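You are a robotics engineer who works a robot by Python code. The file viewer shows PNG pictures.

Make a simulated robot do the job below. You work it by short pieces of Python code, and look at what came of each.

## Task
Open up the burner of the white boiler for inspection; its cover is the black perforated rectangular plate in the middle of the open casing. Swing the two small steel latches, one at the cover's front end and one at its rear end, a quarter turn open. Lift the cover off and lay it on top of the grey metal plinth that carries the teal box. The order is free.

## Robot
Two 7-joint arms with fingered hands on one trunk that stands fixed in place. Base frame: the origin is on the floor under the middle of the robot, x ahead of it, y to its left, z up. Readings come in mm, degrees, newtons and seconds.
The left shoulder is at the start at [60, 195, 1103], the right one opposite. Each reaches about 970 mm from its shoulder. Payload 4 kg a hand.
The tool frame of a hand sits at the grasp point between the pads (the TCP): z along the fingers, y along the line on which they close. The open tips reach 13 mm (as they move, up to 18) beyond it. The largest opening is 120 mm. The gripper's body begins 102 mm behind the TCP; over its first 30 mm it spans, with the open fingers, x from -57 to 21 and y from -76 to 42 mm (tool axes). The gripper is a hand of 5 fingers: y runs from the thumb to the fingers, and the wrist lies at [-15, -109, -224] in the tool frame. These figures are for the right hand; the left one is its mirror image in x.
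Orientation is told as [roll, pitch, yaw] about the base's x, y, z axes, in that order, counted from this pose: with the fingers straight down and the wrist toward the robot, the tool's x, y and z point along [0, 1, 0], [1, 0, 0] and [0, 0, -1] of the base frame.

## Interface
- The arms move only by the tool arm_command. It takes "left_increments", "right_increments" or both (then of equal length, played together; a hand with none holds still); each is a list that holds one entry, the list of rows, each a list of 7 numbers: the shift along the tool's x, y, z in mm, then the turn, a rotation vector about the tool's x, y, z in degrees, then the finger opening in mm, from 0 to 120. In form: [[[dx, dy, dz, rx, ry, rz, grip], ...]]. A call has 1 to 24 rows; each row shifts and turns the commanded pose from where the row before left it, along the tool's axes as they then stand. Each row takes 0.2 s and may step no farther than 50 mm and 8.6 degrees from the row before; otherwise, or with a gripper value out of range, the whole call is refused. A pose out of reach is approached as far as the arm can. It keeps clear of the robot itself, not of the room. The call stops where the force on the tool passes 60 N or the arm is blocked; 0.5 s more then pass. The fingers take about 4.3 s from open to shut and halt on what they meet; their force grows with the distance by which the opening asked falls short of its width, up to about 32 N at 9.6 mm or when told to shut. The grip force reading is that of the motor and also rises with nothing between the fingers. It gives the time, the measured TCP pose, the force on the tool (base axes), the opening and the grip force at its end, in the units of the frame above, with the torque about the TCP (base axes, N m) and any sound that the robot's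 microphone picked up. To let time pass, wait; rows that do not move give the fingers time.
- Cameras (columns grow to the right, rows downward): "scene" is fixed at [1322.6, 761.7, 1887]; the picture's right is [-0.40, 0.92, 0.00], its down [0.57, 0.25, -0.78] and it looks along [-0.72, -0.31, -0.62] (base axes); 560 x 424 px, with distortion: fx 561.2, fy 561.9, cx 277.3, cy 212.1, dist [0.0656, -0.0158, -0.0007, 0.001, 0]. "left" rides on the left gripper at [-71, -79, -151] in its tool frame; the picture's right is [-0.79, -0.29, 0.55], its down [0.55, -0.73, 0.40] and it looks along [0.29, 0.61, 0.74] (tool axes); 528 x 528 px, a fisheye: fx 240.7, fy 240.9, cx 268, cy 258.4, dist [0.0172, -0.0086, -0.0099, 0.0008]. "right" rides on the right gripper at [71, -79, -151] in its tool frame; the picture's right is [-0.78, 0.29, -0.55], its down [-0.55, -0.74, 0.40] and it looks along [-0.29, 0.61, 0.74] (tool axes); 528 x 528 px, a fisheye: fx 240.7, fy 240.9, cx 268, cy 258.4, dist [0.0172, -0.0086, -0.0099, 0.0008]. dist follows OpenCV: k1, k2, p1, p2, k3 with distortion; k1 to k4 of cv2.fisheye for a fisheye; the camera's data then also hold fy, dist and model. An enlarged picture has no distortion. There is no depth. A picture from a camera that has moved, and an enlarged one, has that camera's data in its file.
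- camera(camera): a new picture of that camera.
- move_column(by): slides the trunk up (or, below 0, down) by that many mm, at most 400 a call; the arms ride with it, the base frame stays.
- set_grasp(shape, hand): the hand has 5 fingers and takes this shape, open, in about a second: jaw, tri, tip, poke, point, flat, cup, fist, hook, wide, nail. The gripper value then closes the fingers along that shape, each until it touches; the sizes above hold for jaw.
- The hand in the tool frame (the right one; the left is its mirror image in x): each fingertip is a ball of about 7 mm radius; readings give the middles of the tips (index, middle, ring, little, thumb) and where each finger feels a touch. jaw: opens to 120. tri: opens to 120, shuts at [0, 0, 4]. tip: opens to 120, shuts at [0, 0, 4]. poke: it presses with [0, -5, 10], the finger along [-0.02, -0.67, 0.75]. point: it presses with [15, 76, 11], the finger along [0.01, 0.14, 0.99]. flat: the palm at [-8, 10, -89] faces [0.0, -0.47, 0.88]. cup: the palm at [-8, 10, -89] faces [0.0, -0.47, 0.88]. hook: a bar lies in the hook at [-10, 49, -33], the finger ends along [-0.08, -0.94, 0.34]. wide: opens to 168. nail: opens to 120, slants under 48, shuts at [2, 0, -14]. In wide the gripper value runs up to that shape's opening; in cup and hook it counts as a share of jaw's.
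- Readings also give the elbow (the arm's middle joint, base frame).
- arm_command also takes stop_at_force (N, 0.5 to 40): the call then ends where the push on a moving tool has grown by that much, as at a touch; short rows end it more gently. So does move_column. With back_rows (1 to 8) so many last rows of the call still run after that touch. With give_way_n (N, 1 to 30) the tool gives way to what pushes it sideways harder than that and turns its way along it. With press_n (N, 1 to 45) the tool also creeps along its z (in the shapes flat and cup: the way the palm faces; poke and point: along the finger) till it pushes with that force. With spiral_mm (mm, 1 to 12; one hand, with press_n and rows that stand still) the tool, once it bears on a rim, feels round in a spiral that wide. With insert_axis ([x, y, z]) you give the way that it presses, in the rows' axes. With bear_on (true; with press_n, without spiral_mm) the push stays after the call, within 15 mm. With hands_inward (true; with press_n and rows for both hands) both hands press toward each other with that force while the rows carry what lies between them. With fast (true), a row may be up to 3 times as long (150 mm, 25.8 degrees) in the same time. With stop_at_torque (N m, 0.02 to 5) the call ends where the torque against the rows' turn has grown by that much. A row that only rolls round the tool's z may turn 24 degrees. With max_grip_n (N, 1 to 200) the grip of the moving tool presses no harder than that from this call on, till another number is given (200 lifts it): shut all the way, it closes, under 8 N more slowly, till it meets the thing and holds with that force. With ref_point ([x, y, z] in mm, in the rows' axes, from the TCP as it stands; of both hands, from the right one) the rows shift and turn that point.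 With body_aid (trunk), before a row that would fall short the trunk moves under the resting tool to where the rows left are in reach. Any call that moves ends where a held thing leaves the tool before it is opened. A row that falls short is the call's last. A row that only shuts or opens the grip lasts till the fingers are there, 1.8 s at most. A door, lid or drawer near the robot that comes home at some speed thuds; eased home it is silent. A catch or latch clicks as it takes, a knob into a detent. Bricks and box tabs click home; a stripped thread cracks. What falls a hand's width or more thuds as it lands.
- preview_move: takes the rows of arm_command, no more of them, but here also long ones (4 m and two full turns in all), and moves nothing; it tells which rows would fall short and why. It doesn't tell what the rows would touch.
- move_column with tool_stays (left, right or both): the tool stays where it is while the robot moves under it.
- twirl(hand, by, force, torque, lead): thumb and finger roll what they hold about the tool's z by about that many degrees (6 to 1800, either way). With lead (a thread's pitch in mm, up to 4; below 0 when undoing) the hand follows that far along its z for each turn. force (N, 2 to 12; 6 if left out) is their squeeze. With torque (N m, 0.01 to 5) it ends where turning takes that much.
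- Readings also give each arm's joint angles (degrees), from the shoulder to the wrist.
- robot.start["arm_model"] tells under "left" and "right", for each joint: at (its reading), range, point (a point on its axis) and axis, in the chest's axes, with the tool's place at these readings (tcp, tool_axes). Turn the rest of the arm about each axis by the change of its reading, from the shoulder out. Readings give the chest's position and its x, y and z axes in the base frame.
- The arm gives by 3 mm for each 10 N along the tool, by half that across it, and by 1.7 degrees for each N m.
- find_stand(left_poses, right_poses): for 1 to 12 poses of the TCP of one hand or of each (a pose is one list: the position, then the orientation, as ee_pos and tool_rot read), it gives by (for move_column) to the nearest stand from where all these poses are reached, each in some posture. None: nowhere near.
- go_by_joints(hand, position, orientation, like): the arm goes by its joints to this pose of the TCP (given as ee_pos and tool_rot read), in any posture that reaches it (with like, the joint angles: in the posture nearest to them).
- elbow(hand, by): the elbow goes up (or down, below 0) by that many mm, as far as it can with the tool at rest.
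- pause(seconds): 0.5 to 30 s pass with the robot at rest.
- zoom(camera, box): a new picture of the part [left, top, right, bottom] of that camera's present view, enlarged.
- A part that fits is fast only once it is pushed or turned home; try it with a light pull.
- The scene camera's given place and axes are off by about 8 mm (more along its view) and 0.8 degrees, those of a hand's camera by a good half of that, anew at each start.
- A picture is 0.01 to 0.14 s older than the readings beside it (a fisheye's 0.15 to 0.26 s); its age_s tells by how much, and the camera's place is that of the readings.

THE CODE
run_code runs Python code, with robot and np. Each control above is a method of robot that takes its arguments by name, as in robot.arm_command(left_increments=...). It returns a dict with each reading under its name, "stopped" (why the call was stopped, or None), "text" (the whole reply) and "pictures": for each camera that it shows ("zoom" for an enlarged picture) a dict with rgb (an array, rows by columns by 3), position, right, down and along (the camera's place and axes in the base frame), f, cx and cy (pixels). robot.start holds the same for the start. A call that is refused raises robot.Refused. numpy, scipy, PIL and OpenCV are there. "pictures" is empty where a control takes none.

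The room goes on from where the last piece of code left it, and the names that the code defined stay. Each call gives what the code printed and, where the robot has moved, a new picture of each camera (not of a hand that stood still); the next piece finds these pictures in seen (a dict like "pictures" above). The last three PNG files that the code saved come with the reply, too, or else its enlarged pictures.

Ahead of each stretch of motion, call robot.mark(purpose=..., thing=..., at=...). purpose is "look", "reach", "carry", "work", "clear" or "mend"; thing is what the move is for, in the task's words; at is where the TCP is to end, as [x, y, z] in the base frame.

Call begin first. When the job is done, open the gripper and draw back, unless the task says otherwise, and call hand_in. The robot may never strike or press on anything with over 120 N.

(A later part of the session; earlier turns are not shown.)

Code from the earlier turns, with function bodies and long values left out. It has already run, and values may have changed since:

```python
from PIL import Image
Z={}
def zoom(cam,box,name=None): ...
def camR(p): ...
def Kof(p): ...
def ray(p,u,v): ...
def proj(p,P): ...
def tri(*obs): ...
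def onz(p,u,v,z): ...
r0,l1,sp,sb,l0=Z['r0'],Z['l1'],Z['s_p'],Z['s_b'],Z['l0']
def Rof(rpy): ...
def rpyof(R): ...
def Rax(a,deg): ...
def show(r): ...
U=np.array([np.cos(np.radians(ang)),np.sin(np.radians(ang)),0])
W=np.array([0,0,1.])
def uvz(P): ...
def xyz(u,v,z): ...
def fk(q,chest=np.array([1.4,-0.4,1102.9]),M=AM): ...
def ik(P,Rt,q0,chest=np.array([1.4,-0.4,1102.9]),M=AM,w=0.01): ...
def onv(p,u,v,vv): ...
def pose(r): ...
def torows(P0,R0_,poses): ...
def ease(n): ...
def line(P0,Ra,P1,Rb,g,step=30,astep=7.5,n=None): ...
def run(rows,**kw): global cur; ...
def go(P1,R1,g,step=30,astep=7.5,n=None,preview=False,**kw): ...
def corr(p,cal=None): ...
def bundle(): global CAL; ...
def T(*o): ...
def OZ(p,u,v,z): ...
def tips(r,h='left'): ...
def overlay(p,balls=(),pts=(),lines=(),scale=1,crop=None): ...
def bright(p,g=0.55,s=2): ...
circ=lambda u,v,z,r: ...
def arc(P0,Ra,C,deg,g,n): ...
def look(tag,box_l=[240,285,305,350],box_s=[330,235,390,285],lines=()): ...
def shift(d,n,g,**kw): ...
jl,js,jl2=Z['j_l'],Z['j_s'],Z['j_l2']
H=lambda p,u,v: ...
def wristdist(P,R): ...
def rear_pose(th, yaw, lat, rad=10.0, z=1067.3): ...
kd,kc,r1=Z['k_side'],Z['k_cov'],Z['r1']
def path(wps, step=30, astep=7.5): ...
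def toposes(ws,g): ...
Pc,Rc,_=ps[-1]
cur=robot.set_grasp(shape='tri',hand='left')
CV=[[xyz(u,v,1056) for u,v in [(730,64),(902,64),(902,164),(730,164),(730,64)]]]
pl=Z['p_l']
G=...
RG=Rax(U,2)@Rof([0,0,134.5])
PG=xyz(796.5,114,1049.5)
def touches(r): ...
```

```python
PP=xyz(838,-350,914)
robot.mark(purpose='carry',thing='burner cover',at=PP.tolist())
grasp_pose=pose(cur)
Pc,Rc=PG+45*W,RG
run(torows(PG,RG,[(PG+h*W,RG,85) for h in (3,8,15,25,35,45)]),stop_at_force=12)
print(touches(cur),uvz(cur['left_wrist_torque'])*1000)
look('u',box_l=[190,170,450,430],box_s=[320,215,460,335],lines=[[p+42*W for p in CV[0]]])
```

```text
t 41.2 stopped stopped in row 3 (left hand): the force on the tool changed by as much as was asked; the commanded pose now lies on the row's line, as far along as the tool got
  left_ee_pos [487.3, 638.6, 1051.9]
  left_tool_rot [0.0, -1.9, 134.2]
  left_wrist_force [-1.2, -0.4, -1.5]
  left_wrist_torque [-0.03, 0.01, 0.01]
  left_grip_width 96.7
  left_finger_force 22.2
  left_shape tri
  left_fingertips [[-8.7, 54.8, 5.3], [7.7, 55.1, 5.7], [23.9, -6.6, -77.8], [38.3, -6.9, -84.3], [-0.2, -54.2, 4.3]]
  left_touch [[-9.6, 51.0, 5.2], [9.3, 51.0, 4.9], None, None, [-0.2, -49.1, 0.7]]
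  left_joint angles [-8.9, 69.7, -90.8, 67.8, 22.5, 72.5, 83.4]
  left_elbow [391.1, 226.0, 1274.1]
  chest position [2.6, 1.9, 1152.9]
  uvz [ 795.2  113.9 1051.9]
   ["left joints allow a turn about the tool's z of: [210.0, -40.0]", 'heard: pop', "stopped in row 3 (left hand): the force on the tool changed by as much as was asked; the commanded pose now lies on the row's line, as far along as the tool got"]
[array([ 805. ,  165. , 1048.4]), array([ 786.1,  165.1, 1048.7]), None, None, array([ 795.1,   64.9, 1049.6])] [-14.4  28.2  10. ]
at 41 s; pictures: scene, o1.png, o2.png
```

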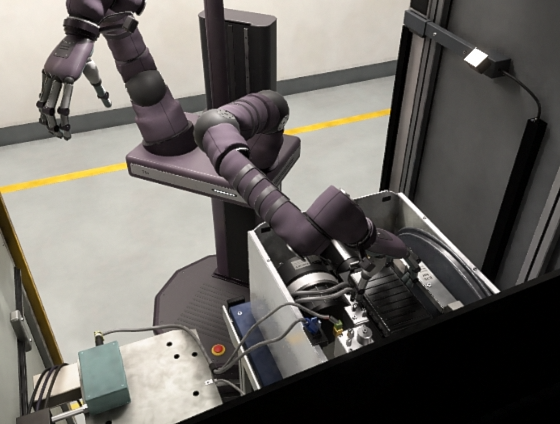

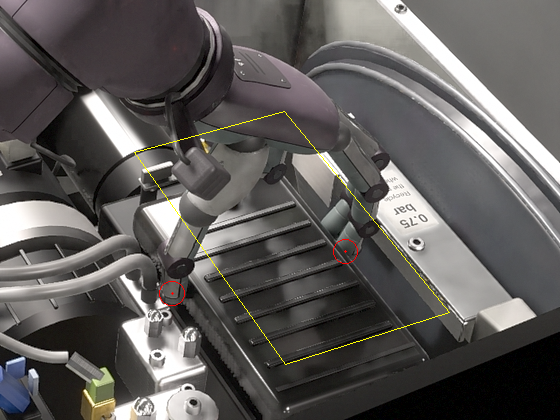

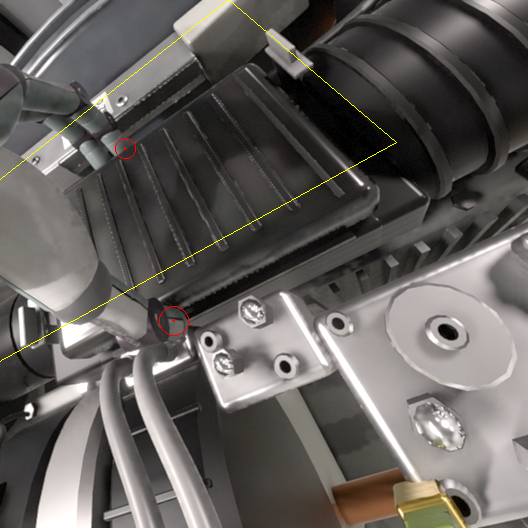

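```python
look('v',box_l=[190,200,390,430],box_s=[320,235,450,335],lines=CV)
im=Image.new('RGB',(1120,420)); im.paste(bright(Z['t_s'],0.55,1),(0,0)); im.paste(bright(Z['v_s'],0.55,1),(560,0)); im.save('o1.png')
im=Image.new('RGB',(1056,528)); im.paste(bright(Z['t_l'],0.55,1),(0,0)); im.paste(bright(Z['v_l'],0.55,1),(528,0)); im.save('o2.png')
```

```text
at 41 s; pictures: o1.png, o2.png
```

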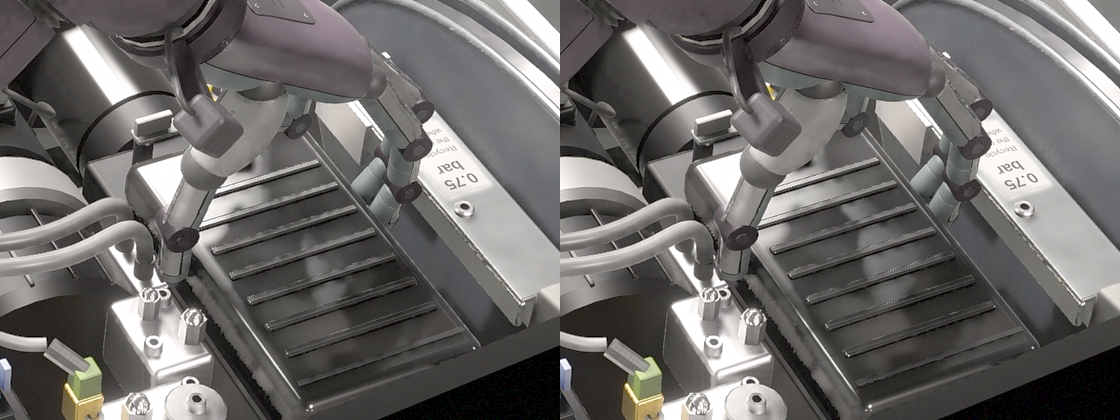

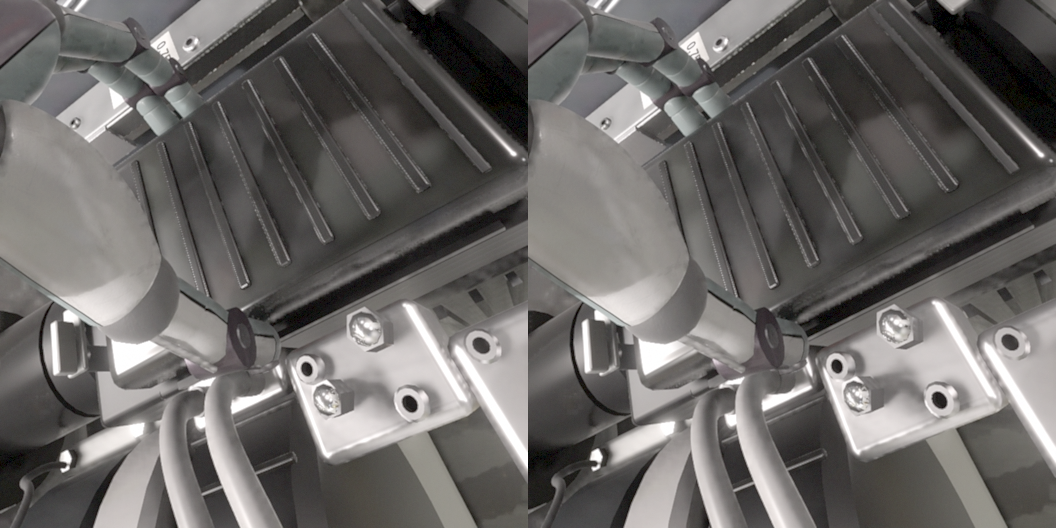

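```python
P0,Ra=pose(cur)
ps=[(P0+h*W+1.0*U,Ra,85) for h in (4,10,20,32,44)]
run(torows(P0,Ra,ps),stop_at_force=12)
Pc,Rc,_=ps[-1]
print(touches(cur),uvz(cur['left_wrist_torque'])*1000)
look('w',box_l=[190,200,390,430],box_s=[320,215,460,335],lines=[[p+43*W for p in CV[0]]])
```

```text
t 43.5 stopped None
  left_ee_pos [487.7, 638.7, 1095.6]
  left_tool_rot [0.0, -1.9, 134.2]
  left_wrist_force [-0.8, -0.1, -1.4]
  left_wrist_torque [-0.03, 0.02, 0.03]
  left_grip_width 96.7
  left_finger_force 21.7
  left_shape tri
  left_fingertips [[-8.7, 54.8, 5.3], [7.7, 55.1, 5.7], [23.9, -6.6, -77.8], [38.3, -6.9, -84.3], [-0.2, -54.2, 4.3]]
  left_touch [[-8.3, 50.9, 5.3], [8.8, 51.0, 4.3], None, None, [0.4, -48.4, 1.5]]
  left_joint angles [-9.2, 66.3, -92.0, 64.6, 20.0, 76.6, 82.4]
  left_elbow [385.1, 231.4, 1292.6]
  chest position [2.5, 1.9, 1152.9]
  uvz [ 795.5  113.7 1095.6]
   ["left joints allow a turn about the tool's z of: [210.0, -40.0]"]
[array([ 804.1,  164.7, 1092. ]), array([ 787. ,  164.9, 1093. ]), None, None, array([ 794.9,   65.4, 1092.5])] [-7.4 35.3 30. ]
at 43 s; pictures: scene, left, o1.png, o2.png
```

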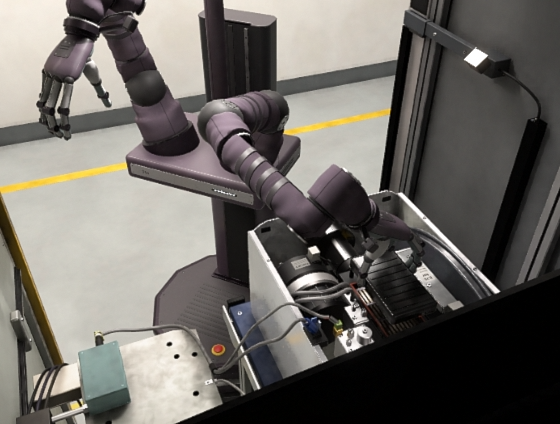

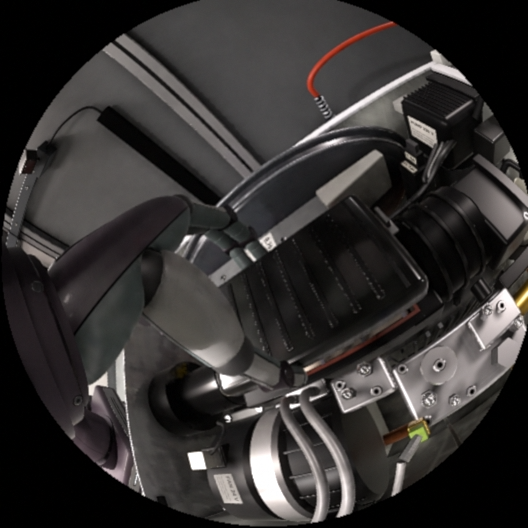

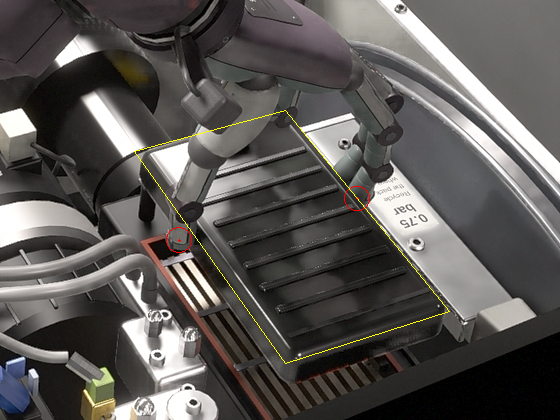

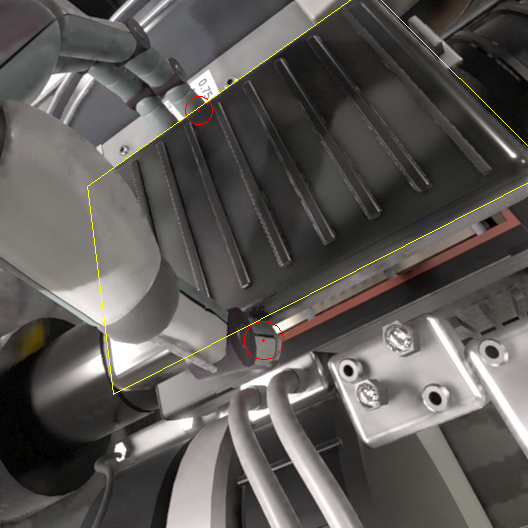

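```python
Pg,Rg=grasp_pose
cov=np.array([xyz(u,v,z) for u in np.linspace(730,902,15) for v in np.linspace(64,165,9) for z in (1036,1058)])
covT=(cov-Pg)@Rg
Rhold=Rc
def cpose(w): return xyz(*w[:3]),Rax(W,w[3]-134.2)@Rhold,85
ws=path([[*uvz(Pc),134.2],[790,92,1162,129],[765,-80,1182,92],[775,-275,1150,55],[812,-345,1065,44.5],[834,-351,990,44.5]],step=42,astep=7.5)
ps=[cpose(w) for w in ws]
cab=np.array([xyz(*(np.array([873,-108,1137])*(1-s)+s*np.array([771,-243,943]))) for s in np.linspace(0,1,30)])
rim=np.array([xyz(u,-90,1085) for u in np.linspace(545,1130,80)])
teal=np.array([xyz(u,v,955) for u in np.linspace(640,760,10) for v in np.linspace(-490,-412,8)])
from scipy.spatial.distance import cdist
q=cur['left_joint angles']; ch=np.array(cur['chest position'])
for w,(P,R,g) in zip(ws,ps):
    c=P+covT@R.T; q,e=ik(P,R,q,ch); pts=fk(q,ch)[2]
    arm=np.array([pts[3]*(1-s)+s*pts[5] for s in np.linspace(0,1,20)]+[pts[3]*(1-s)+s*pts[1] for s in np.linspace(0,1,20)])
    print(w,[round(cdist(c,o).min()) for o in (cab,rim,teal)],'elbow',uvz(pts[3]),round(cdist(arm,rim).min()),round(e,1))
print(len(ps),robot.preview_move(left_increments=[torows(Pc,Rc,ps+[cpose([836,-352,912,44.5])])])['text'])
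```

```text
[ 795.1  111.  1112.4  133.5] [169, 150, 494] elbow [ 434.5 -104.6 1298.4] 224 0.0
[ 792.6  102.7 1144.7  131.5] [157, 144, 497] elbow [ 427.5 -102.5 1312.7] 243 0.0
[ 786.3   75.6 1167.7  125.3] [119, 119, 478] elbow [ 406.9 -114.  1327.6] 263 0.0
[ 779.3   41.8 1174.3  117.8] [75, 90, 440] elbow [ 382.5 -130.  1337.2] 276 0.0
[ 773.2    7.3 1178.3  110.3] [43, 77, 400] elbow [ 359.9 -142.4 1344.7] 286 0.0
[ 768.4  -27.8 1180.7  102.8] [37, 79, 361] elbow [ 340.1 -151.4 1350.7] 295 0.0
[ 765.4  -63.7 1181.9   95.3] [29, 80, 326] elbow [ 324.2 -157.4 1355.2] 303 0.0
[ 765.1 -100.7 1181.5   87.8] [36, 80, 293] elbow [ 313.7 -161.  1357.7] 308 0.0
[ 765.9 -138.3 1178.8   80.4] [57, 77, 262] elbow [ 307.2 -163.8 1358.4] 312 0.0
[ 767.4 -176.6 1173.8   72.9] [71, 73, 235] elbow [ 304.5 -166.  1357.1] 314 0.0
[ 769.7 -216.1 1166.6   65.4] [76, 80, 210] elbow [ 306.1 -168.2 1353.4] 314 0.0
[ 773.  -256.5 1156.2   58.1] [76, 106, 189] elbow [ 312.4 -170.8 1345.7] 311 0.0
[ 779.5 -293.9 1139.2   52. ] [87, 137, 167] elbow [ 325.  -174.3 1331.3] 301 0.0
[ 792.5 -322.2 1111.3   47.5] [96, 164, 139] elbow [ 344.1 -177.4 1308.5] 281 0.0
[ 807.3 -341.7 1077.5   44.8] [94, 185, 106] elbow [ 364.5 -178.9 1280.7] 255 0.0
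[ 820.7 -348.4 1038.4   44.5] [78, 196, 67] elbow [ 380.1 -179.7 1252.5] 227 0.0
[ 829.8 -350.7 1006.2   44.5] [61, 208, 40] elbow [ 390.5 -179.  1230.2] 206 0.0
[ 834.  -351.   990.    44.5] [53, 214, 30] elbow [ 395.4 -178.2 1219.1] 196 0.0
18 every row is in reach
left fingertips at the last pose, as now bent (base frame): [[891.0, 370.0, 909.0], [878.0, 382.0, 909.0], [822.0, 348.0, 990.0], [812.0, 357.0, 996.0], [807.0, 299.0, 906.0]]
at 43 s; pictures: scene
```

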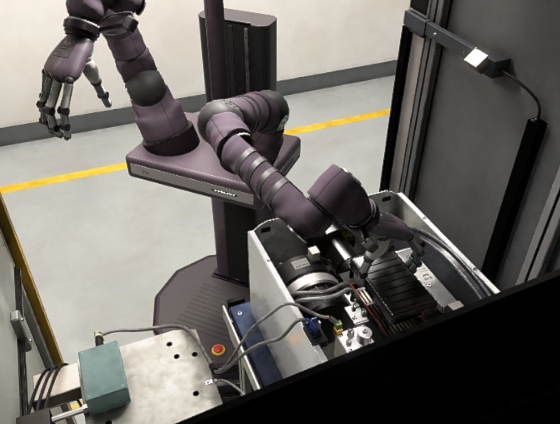

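```python
ws=path([[*uvz(Pc),134.2],[788,92,1168,129],[755,-80,1197,90],[772,-272,1158,54],[816,-345,1068,44.5],[836,-351,985,44.5]],step=42,astep=7.5)
ps=[cpose(w) for w in ws]
rows=torows(Pc,Rc,ps); pv=robot.preview_move(left_increments=[rows])['text']; print(pv)
if pv.startswith('every row'):
    robot.mark(purpose='carry',thing='burner cover',at=xyz(837,-351,914).tolist())
    run(rows); Pc,Rc,_=ps[-1]
    print(touches(cur),uvz(cur['left_elbow']))
    P,R=pose(cur); ol=(np.array(CV[0])-Pg)@Rg@R.T+P; foot=ol.copy(); foot[:,2]=900; print(uvz(ol))
    look('x',box_l=[170,160,450,440],box_s=[50,260,270,424],lines=[ol,foot])
    zoom('right',[60,90,230,280],'x_r')['cam']='r'; overlay(Z['x_r'],lines=[ol,foot]).save('o3.png')
```

```text
every row is in reach
left fingertips at the last pose, as now bent (base frame): [[890.0, 370.0, 982.0], [877.0, 383.0, 982.0], [821.0, 349.0, 1063.0], [810.0, 358.0, 1069.0], [806.0, 300.0, 979.0]]
t 47.8 stopped None
  left_ee_pos [844.5, 338.2, 985.0]
  left_tool_rot [0.1, -1.8, 44.6]
  left_wrist_force [-1.1, -0.3, -0.7]
  left_wrist_torque [0.0, 0.02, -0.02]
  left_grip_width 96.6
  left_finger_force 21.9
  left_shape tri
  left_fingertips [[-8.7, 54.8, 5.3], [8.0, 55.2, 5.0], [23.9, -6.6, -77.8], [38.3, -6.9, -84.3], [0.3, -53.6, 4.4]]
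  left_touch [[-8.7, 51.9, 5.5], [8.3, 52.0, 5.1], None, None, [1.3, -49.4, 1.4]]
  left_joint angles [-15.3, 79.6, -64.1, 34.6, 16.7, 48.2, 44.1]
  left_elbow [406.7, 155.0, 1217.3]
  chest position [2.5, 0.6, 1151.0]
  uvz [ 839.4 -350.7  985. ]
   ["left joints allow a turn about the tool's z of: [60.0, -10.0]"]
[array([ 891.5, -359.3,  981.1]), array([ 891.5, -342.3,  981.6]), None, None, array([ 790.1, -349.5,  982.1])] [ 398.7 -174.5 1217.3]
[[ 789.1 -284.7  988.8]
 [ 789.7 -456.7  987.9]
 [ 889.7 -456.4  987.9]
 [ 889.1 -284.4  988.8]
 [ 789.1 -284.7  988.8]]
at 48 s; pictures: scene, left, o1.png, o2.png, o3.png
```

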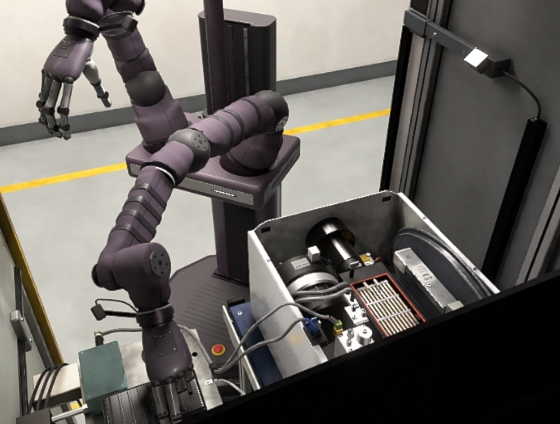

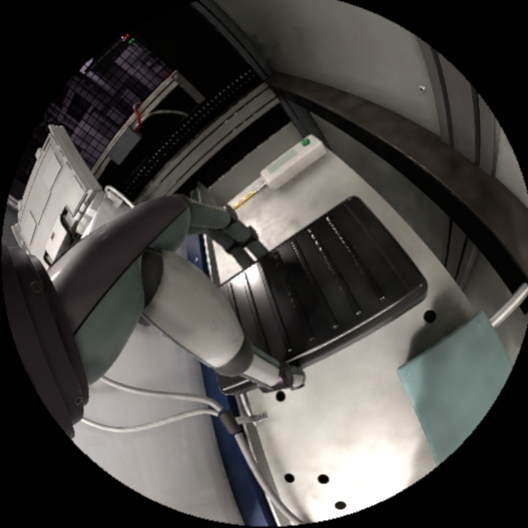

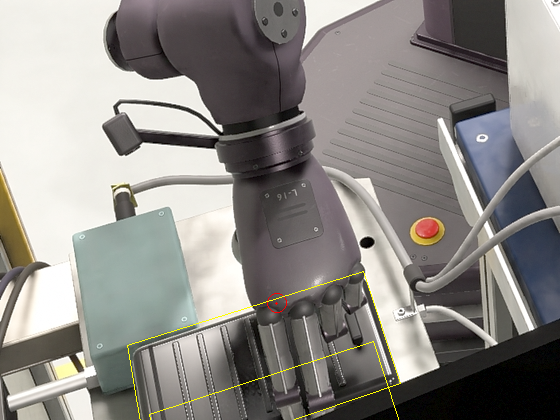

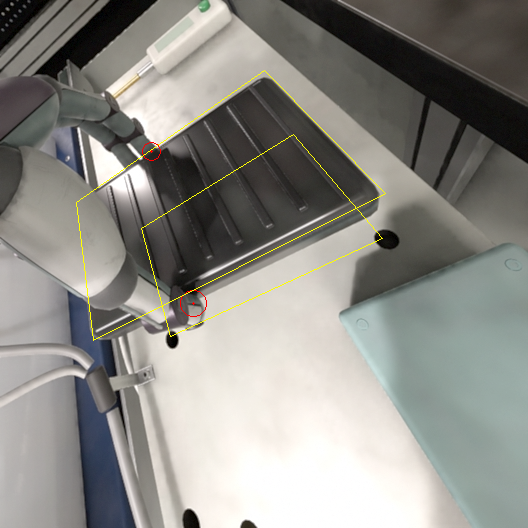

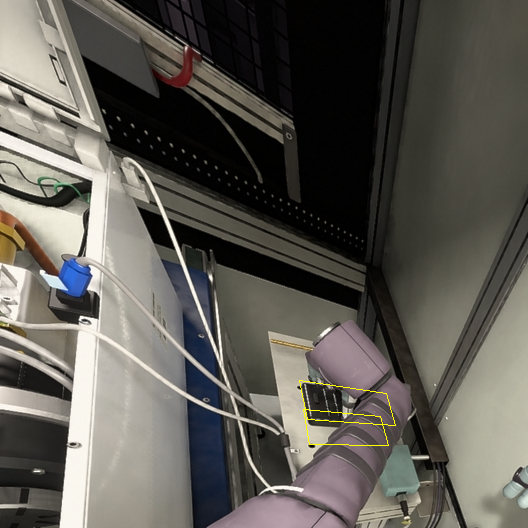

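```python
ps=[(Pc-h*W,Rc,85) for h in (12,30,46,55)]
run(torows(Pc,Rc,ps)); Pc=ps[-1][0]
if not cur['stopped']:
    ps=[(Pc-h*W,Rc,85) for h in (4,8,11,14,16,18,20,22,24)]
    run(torows(Pc,Rc,ps),stop_at_force=4)
print(touches(cur),uvz(tips(cur)))
P,R=pose(cur); ol=(np.array(CV[0])-Pg)@Rg@R.T+P
look('y',box_l=[170,160,450,440],box_s=[70,320,230,424],lines=[ol])
```

```text
t 49.2 stopped None
  left_ee_pos [843.5, 338.0, 930.2]
  left_tool_rot [0.1, -1.8, 44.6]
  left_wrist_force [-0.4, 0.5, -0.7]
  left_wrist_torque [-0.01, 0.05, 0.0]
  left_grip_width 96.0
  left_finger_force 21.8
  left_shape tri
  left_fingertips [[-7.5, 55.3, 5.0], [8.0, 55.2, 5.0], [23.9, -6.6, -77.8], [38.3, -6.9, -84.3], [-1.9, -54.4, 3.5]]
  left_touch [[-7.8, 50.2, 4.7], [7.7, 50.1, 4.6], None, None, [-1.2, -48.6, 1.2]]
  left_joint angles [-14.3, 84.8, -66.5, 35.2, 20.5, 44.0, 45.2]
  left_elbow [409.9, 150.3, 1187.6]
  chest position [3.0, 0.1, 1153.4]
  uvz [ 838.5 -350.1  930.2]
   ["left joints allow a turn about the tool's z of: [60.0, -10.0]"]
t 50.7 stopped stopped in row 5 (left hand): the force on the tool changed by as much as was asked; the commanded pose now lies on the row's line, as far along as the tool got
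  left_ee_pos [845.1, 336.9, 921.9]
  left_tool_rot [0.0, -1.7, 44.6]
  left_wrist_force [-0.5, -0.2, -0.5]
  left_wrist_torque [0.03, -0.01, 0.04]
  left_grip_width 96.2
  left_finger_force 22.2
  left_shape tri
  left_fingertips [[-7.5, 55.3, 5.0], [9.6, 54.2, 5.1], [23.9, -6.6, -77.8], [38.3, -6.9, -84.3], [0.1, -53.6, 3.8]]
  left_touch [[-8.4, 51.0, 4.5], [7.3, 50.6, 5.2], None, None, [0.4, -49.0, 0.9]]
  left_joint angles [-13.6, 85.5, -66.2, 34.4, 20.0, 43.9, 45.8]
  left_elbow [414.5, 152.6, 1184.4]
  chest position [2.9, 0.1, 1153.3]
  uvz [ 838.9 -352.   921.9]
   ["left joints allow a turn about the tool's z of: [60.0, -10.0]", "stopped in row 5 (left hand): the force on the tool changed by as much as was asked; the commanded pose now lies on the row's line, as far along as the tool got"]
[array([ 890. , -360.4,  918.9]), array([ 889.6, -344.7,  918.2]), None, None, array([ 790. , -351.7,  919.5])] [[ 894.3 -359.4  918.5]
 [ 893.2 -342.3  918.4]
 [ 830.  -328.2  999.5]
 [ 829.4 -313.8 1006. ]
 [ 785.4 -352.   916.5]]
at 51 s; pictures: scene, left, o1.png, o2.png
```

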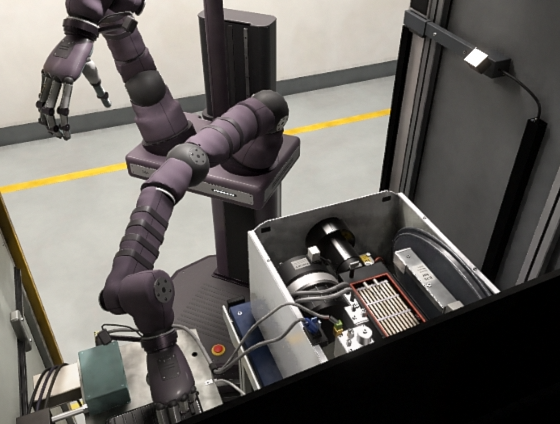

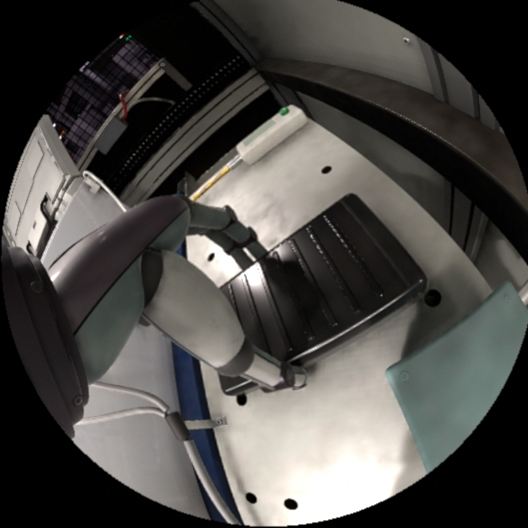

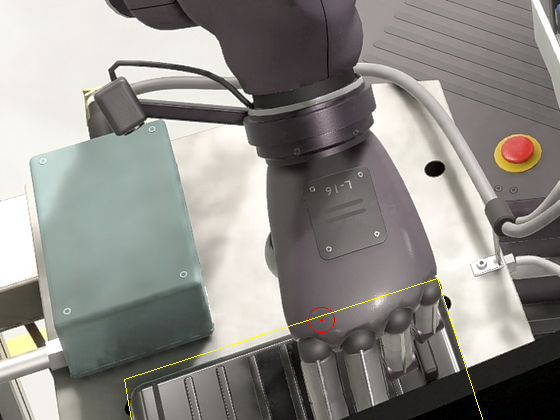

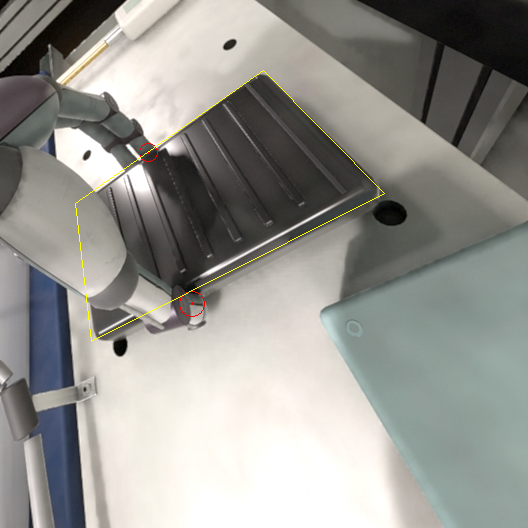

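```python
xl,yl=Z['x_l'],Z['y_l']
print('holeG',T((xl,386,239),(yl,390,213)),'holeD',T((xl,172,340),(yl,120,347)),T((yl,120,347),(sp,409,343)),'holeF',T((yl,229,45),H(r1,757,504)),'screw',T((yl,88,387),(Z['y_s'],483,265)))
zoom('left',[330,260,450,370],'z1')['cam']='l'; zoom('left',[205,340,325,420],'z2')['cam']='l'; zoom('right',[85,160,150,215],'z3')['cam']='r'
bright(Z['z1'],0.7,1).save('o1.png');bright(Z['z2'],0.7,1).save('o2.png');bright(Z['z3'],0.7,1).save('o3.png')
```

```text
holeG (array([ 787.5, -458.5,  901.8]), array([1.2, 1.2])) holeD (array([ 785.9, -284.5,  898.8]), array([0.7, 0.7])) (array([ 785.9, -285.8,  898.7]), array([1.5, 1.5])) holeF (array([ 949.3, -455.2,  908.6]), array([1., 1.])) screw (array([ 772. , -256.5,  901.9]), array([0.7, 0.7]))
at 51 s; pictures: o1.png, o2.png, o3.png
```

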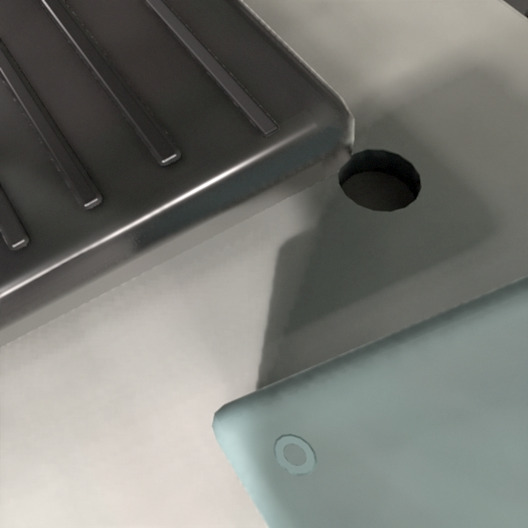

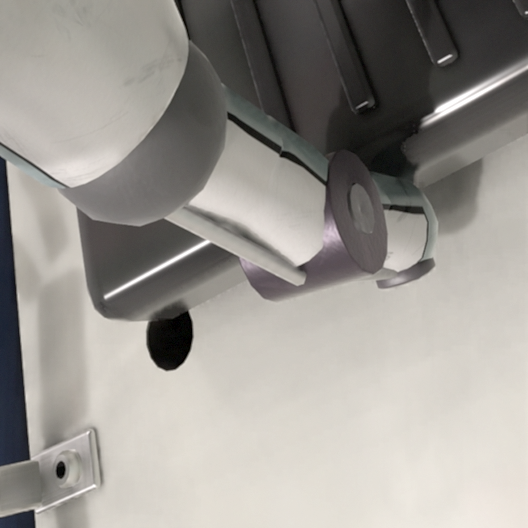

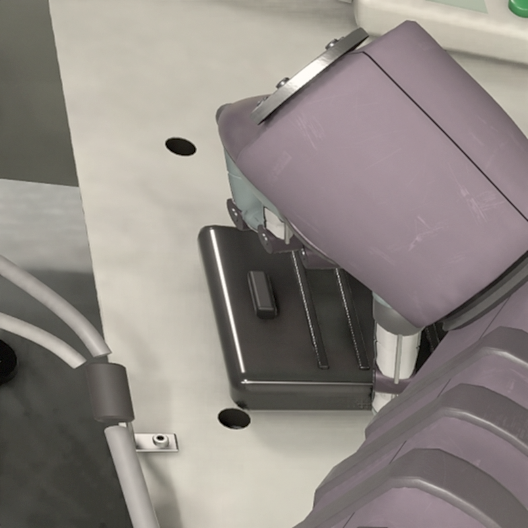

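```python
P0,Ra=pose(cur)
run(torows(P0,Ra,[(P0-1.5*W,Ra,85)]))
Pc=P0-1.5*W; Rc=Ra
END=xyz(765,-335,1110)
if cur['left_wrist_force'][2]>-0.3:
    robot.mark(purpose='clear',thing='burner cover',at=END.tolist())
    run([[0,0,0,0,0,0,118]])
    print(uvz(tips(cur)))
```

```text
t 51.3 stopped None
  left_ee_pos [844.8, 337.0, 921.8]
  left_tool_rot [0.0, -1.8, 44.6]
  left_wrist_force [1.3, 0.6, 1.9]
  left_wrist_torque [-0.01, 0.05, 0.02]
  left_grip_width 96.0
  left_finger_force 21.8
  left_shape tri
  left_fingertips [[-7.5, 55.3, 5.0], [7.9, 54.6, 4.3], [23.9, -6.6, -77.8], [38.3, -6.9, -84.3], [0.1, -53.6, 3.8]]
  left_touch [[-7.8, 51.3, 5.2], [7.3, 49.6, 5.3], None, None, [-0.5, -48.3, 2.6]]
  left_joint angles [-13.8, 85.4, -66.2, 34.8, 20.2, 43.5, 45.7]
  left_elbow [411.5, 149.0, 1182.0]
  chest position [2.8, -0.0, 1153.4]
  uvz [ 838.8 -351.8  921.8]
   ["left joints allow a turn about the tool's z of: [60.0, -10.0]"]
t 52.6 stopped None
  left_ee_pos [845.1, 337.5, 921.4]
  left_tool_rot [0.0, -1.8, 44.6]
  left_wrist_force [0.3, 0.0, -0.1]
  left_mean force [0.41, 0.27, 1.02]
  left_wrist_torque [0.01, 0.01, -0.01]
  left_grip_width 118.6
  left_finger_force 0.1
  left_shape tri
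  left_fingertips [[-9.0, 66.8, 3.8], [7.9, 66.2, 5.4], [23.3, -9.4, -66.6], [37.0, -10.6, -73.9], [-0.3, -66.3, 1.7]]
  left_joint angles [-13.9, 85.5, -66.2, 35.0, 20.2, 43.4, 45.8]
  left_elbow [412.1, 151.2, 1179.7]
  chest position [2.8, 0.1, 1153.4]
  uvz [ 839.3 -351.6  921.4]
   ["left joints allow a turn about the tool's z of: [60.0, -10.0]"]
[[ 906.2 -360.5  919.7]
 [ 905.6 -343.6  918.1]
 [ 827.8 -328.3  987.7]
 [ 826.3 -314.6  994.9]
 [ 773.1 -352.   917.6]]
at 53 s; pictures: scene, left
```

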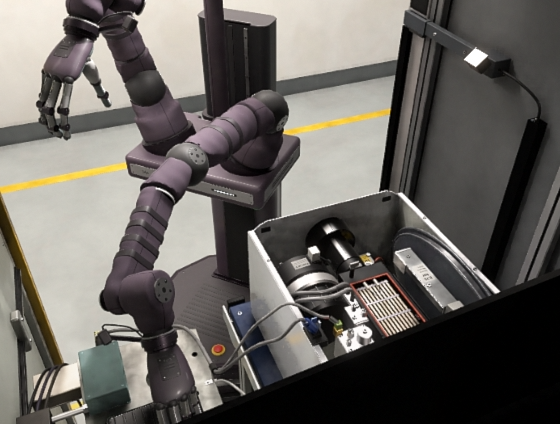

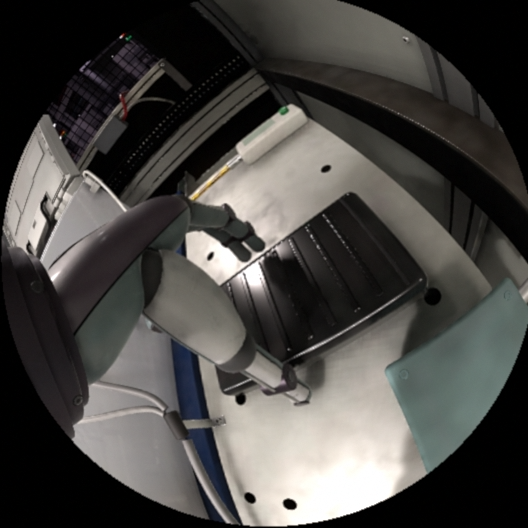

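```python
ws=path([[*uvz(Pc),0],[837,-351,965,0],[*uvz(END),0]],step=40)
ps=[(xyz(*w[:3]),Rc,118) for w in ws]; rows=torows(Pc,Rc,ps)
pv=robot.preview_move(left_increments=[rows])['text']; print(pv)
if pv.startswith('every row'):
    robot.mark(purpose='clear',thing='burner cover',at=END.tolist())
    run(rows)
zoom('scene',[320,230,460,350],'f1'); zoom('left',[170,190,400,420],'f2'); zoom('scene',[60,300,260,424],'f3')
bright(Z['f1'],0.8,1).save('o1.png');bright(Z['f2'],0.8,1).save('o2.png');bright(Z['f3'],0.8,1).save('o3.png')
```

```text
every row is in reach
left fingertips at the last pose, as now bent (base frame): [[832.0, 338.0, 1107.0], [820.0, 350.0, 1107.0], [754.0, 306.0, 1175.0], [744.0, 314.0, 1183.0], [732.0, 251.0, 1105.0]]
t 55.1 stopped None
  left_ee_pos [777.9, 297.2, 1110.7]
  left_tool_rot [0.0, -1.8, 44.6]
  left_wrist_force [0.0, 0.1, 0.3]
  left_wrist_torque [0.0, -0.01, 0.02]
  left_grip_width 118.6
  left_finger_force 0.1
  left_shape tri
  left_fingertips [[-9.0, 66.8, 3.8], [7.9, 66.2, 5.4], [23.3, -9.4, -66.6], [36.4, -10.5, -73.4], [-0.3, -66.3, 1.7]]
  left_joint angles [-34.9, 67.7, -73.3, 57.0, 20.9, 49.4, 37.1]
  left_elbow [353.5, 87.1, 1321.7]
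  chest position [2.6, -0.2, 1153.6]
  uvz [ 763.1 -333.3 1110.7]
   ["left joints allow a turn about the tool's z of: [90.0, -40.0]"]
at 55 s; pictures: scene, left, o1.png, o2.png, o3.png
```

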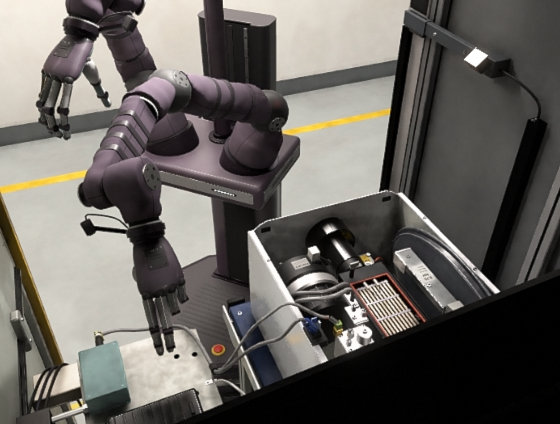

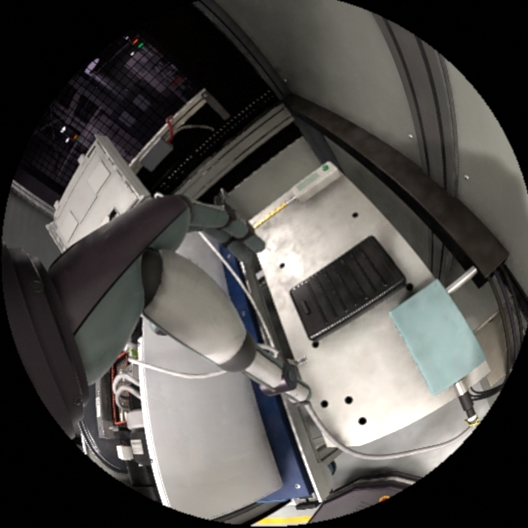

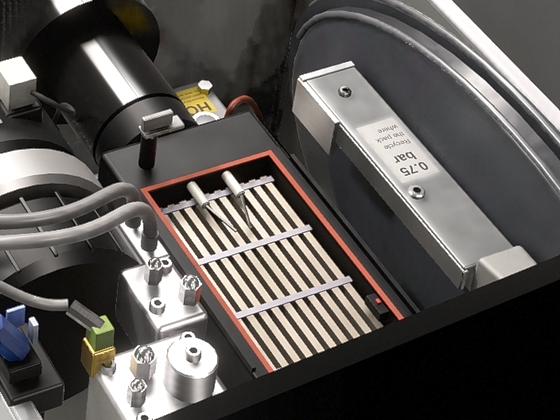

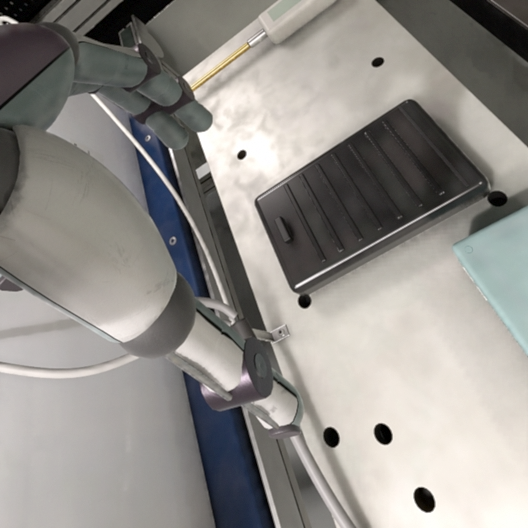

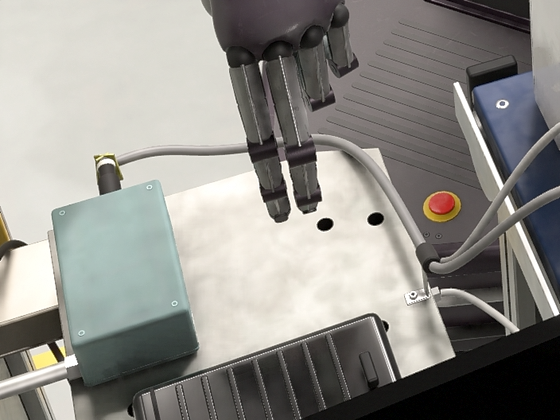

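Request:
hand_in()

```text
Handed in.
```

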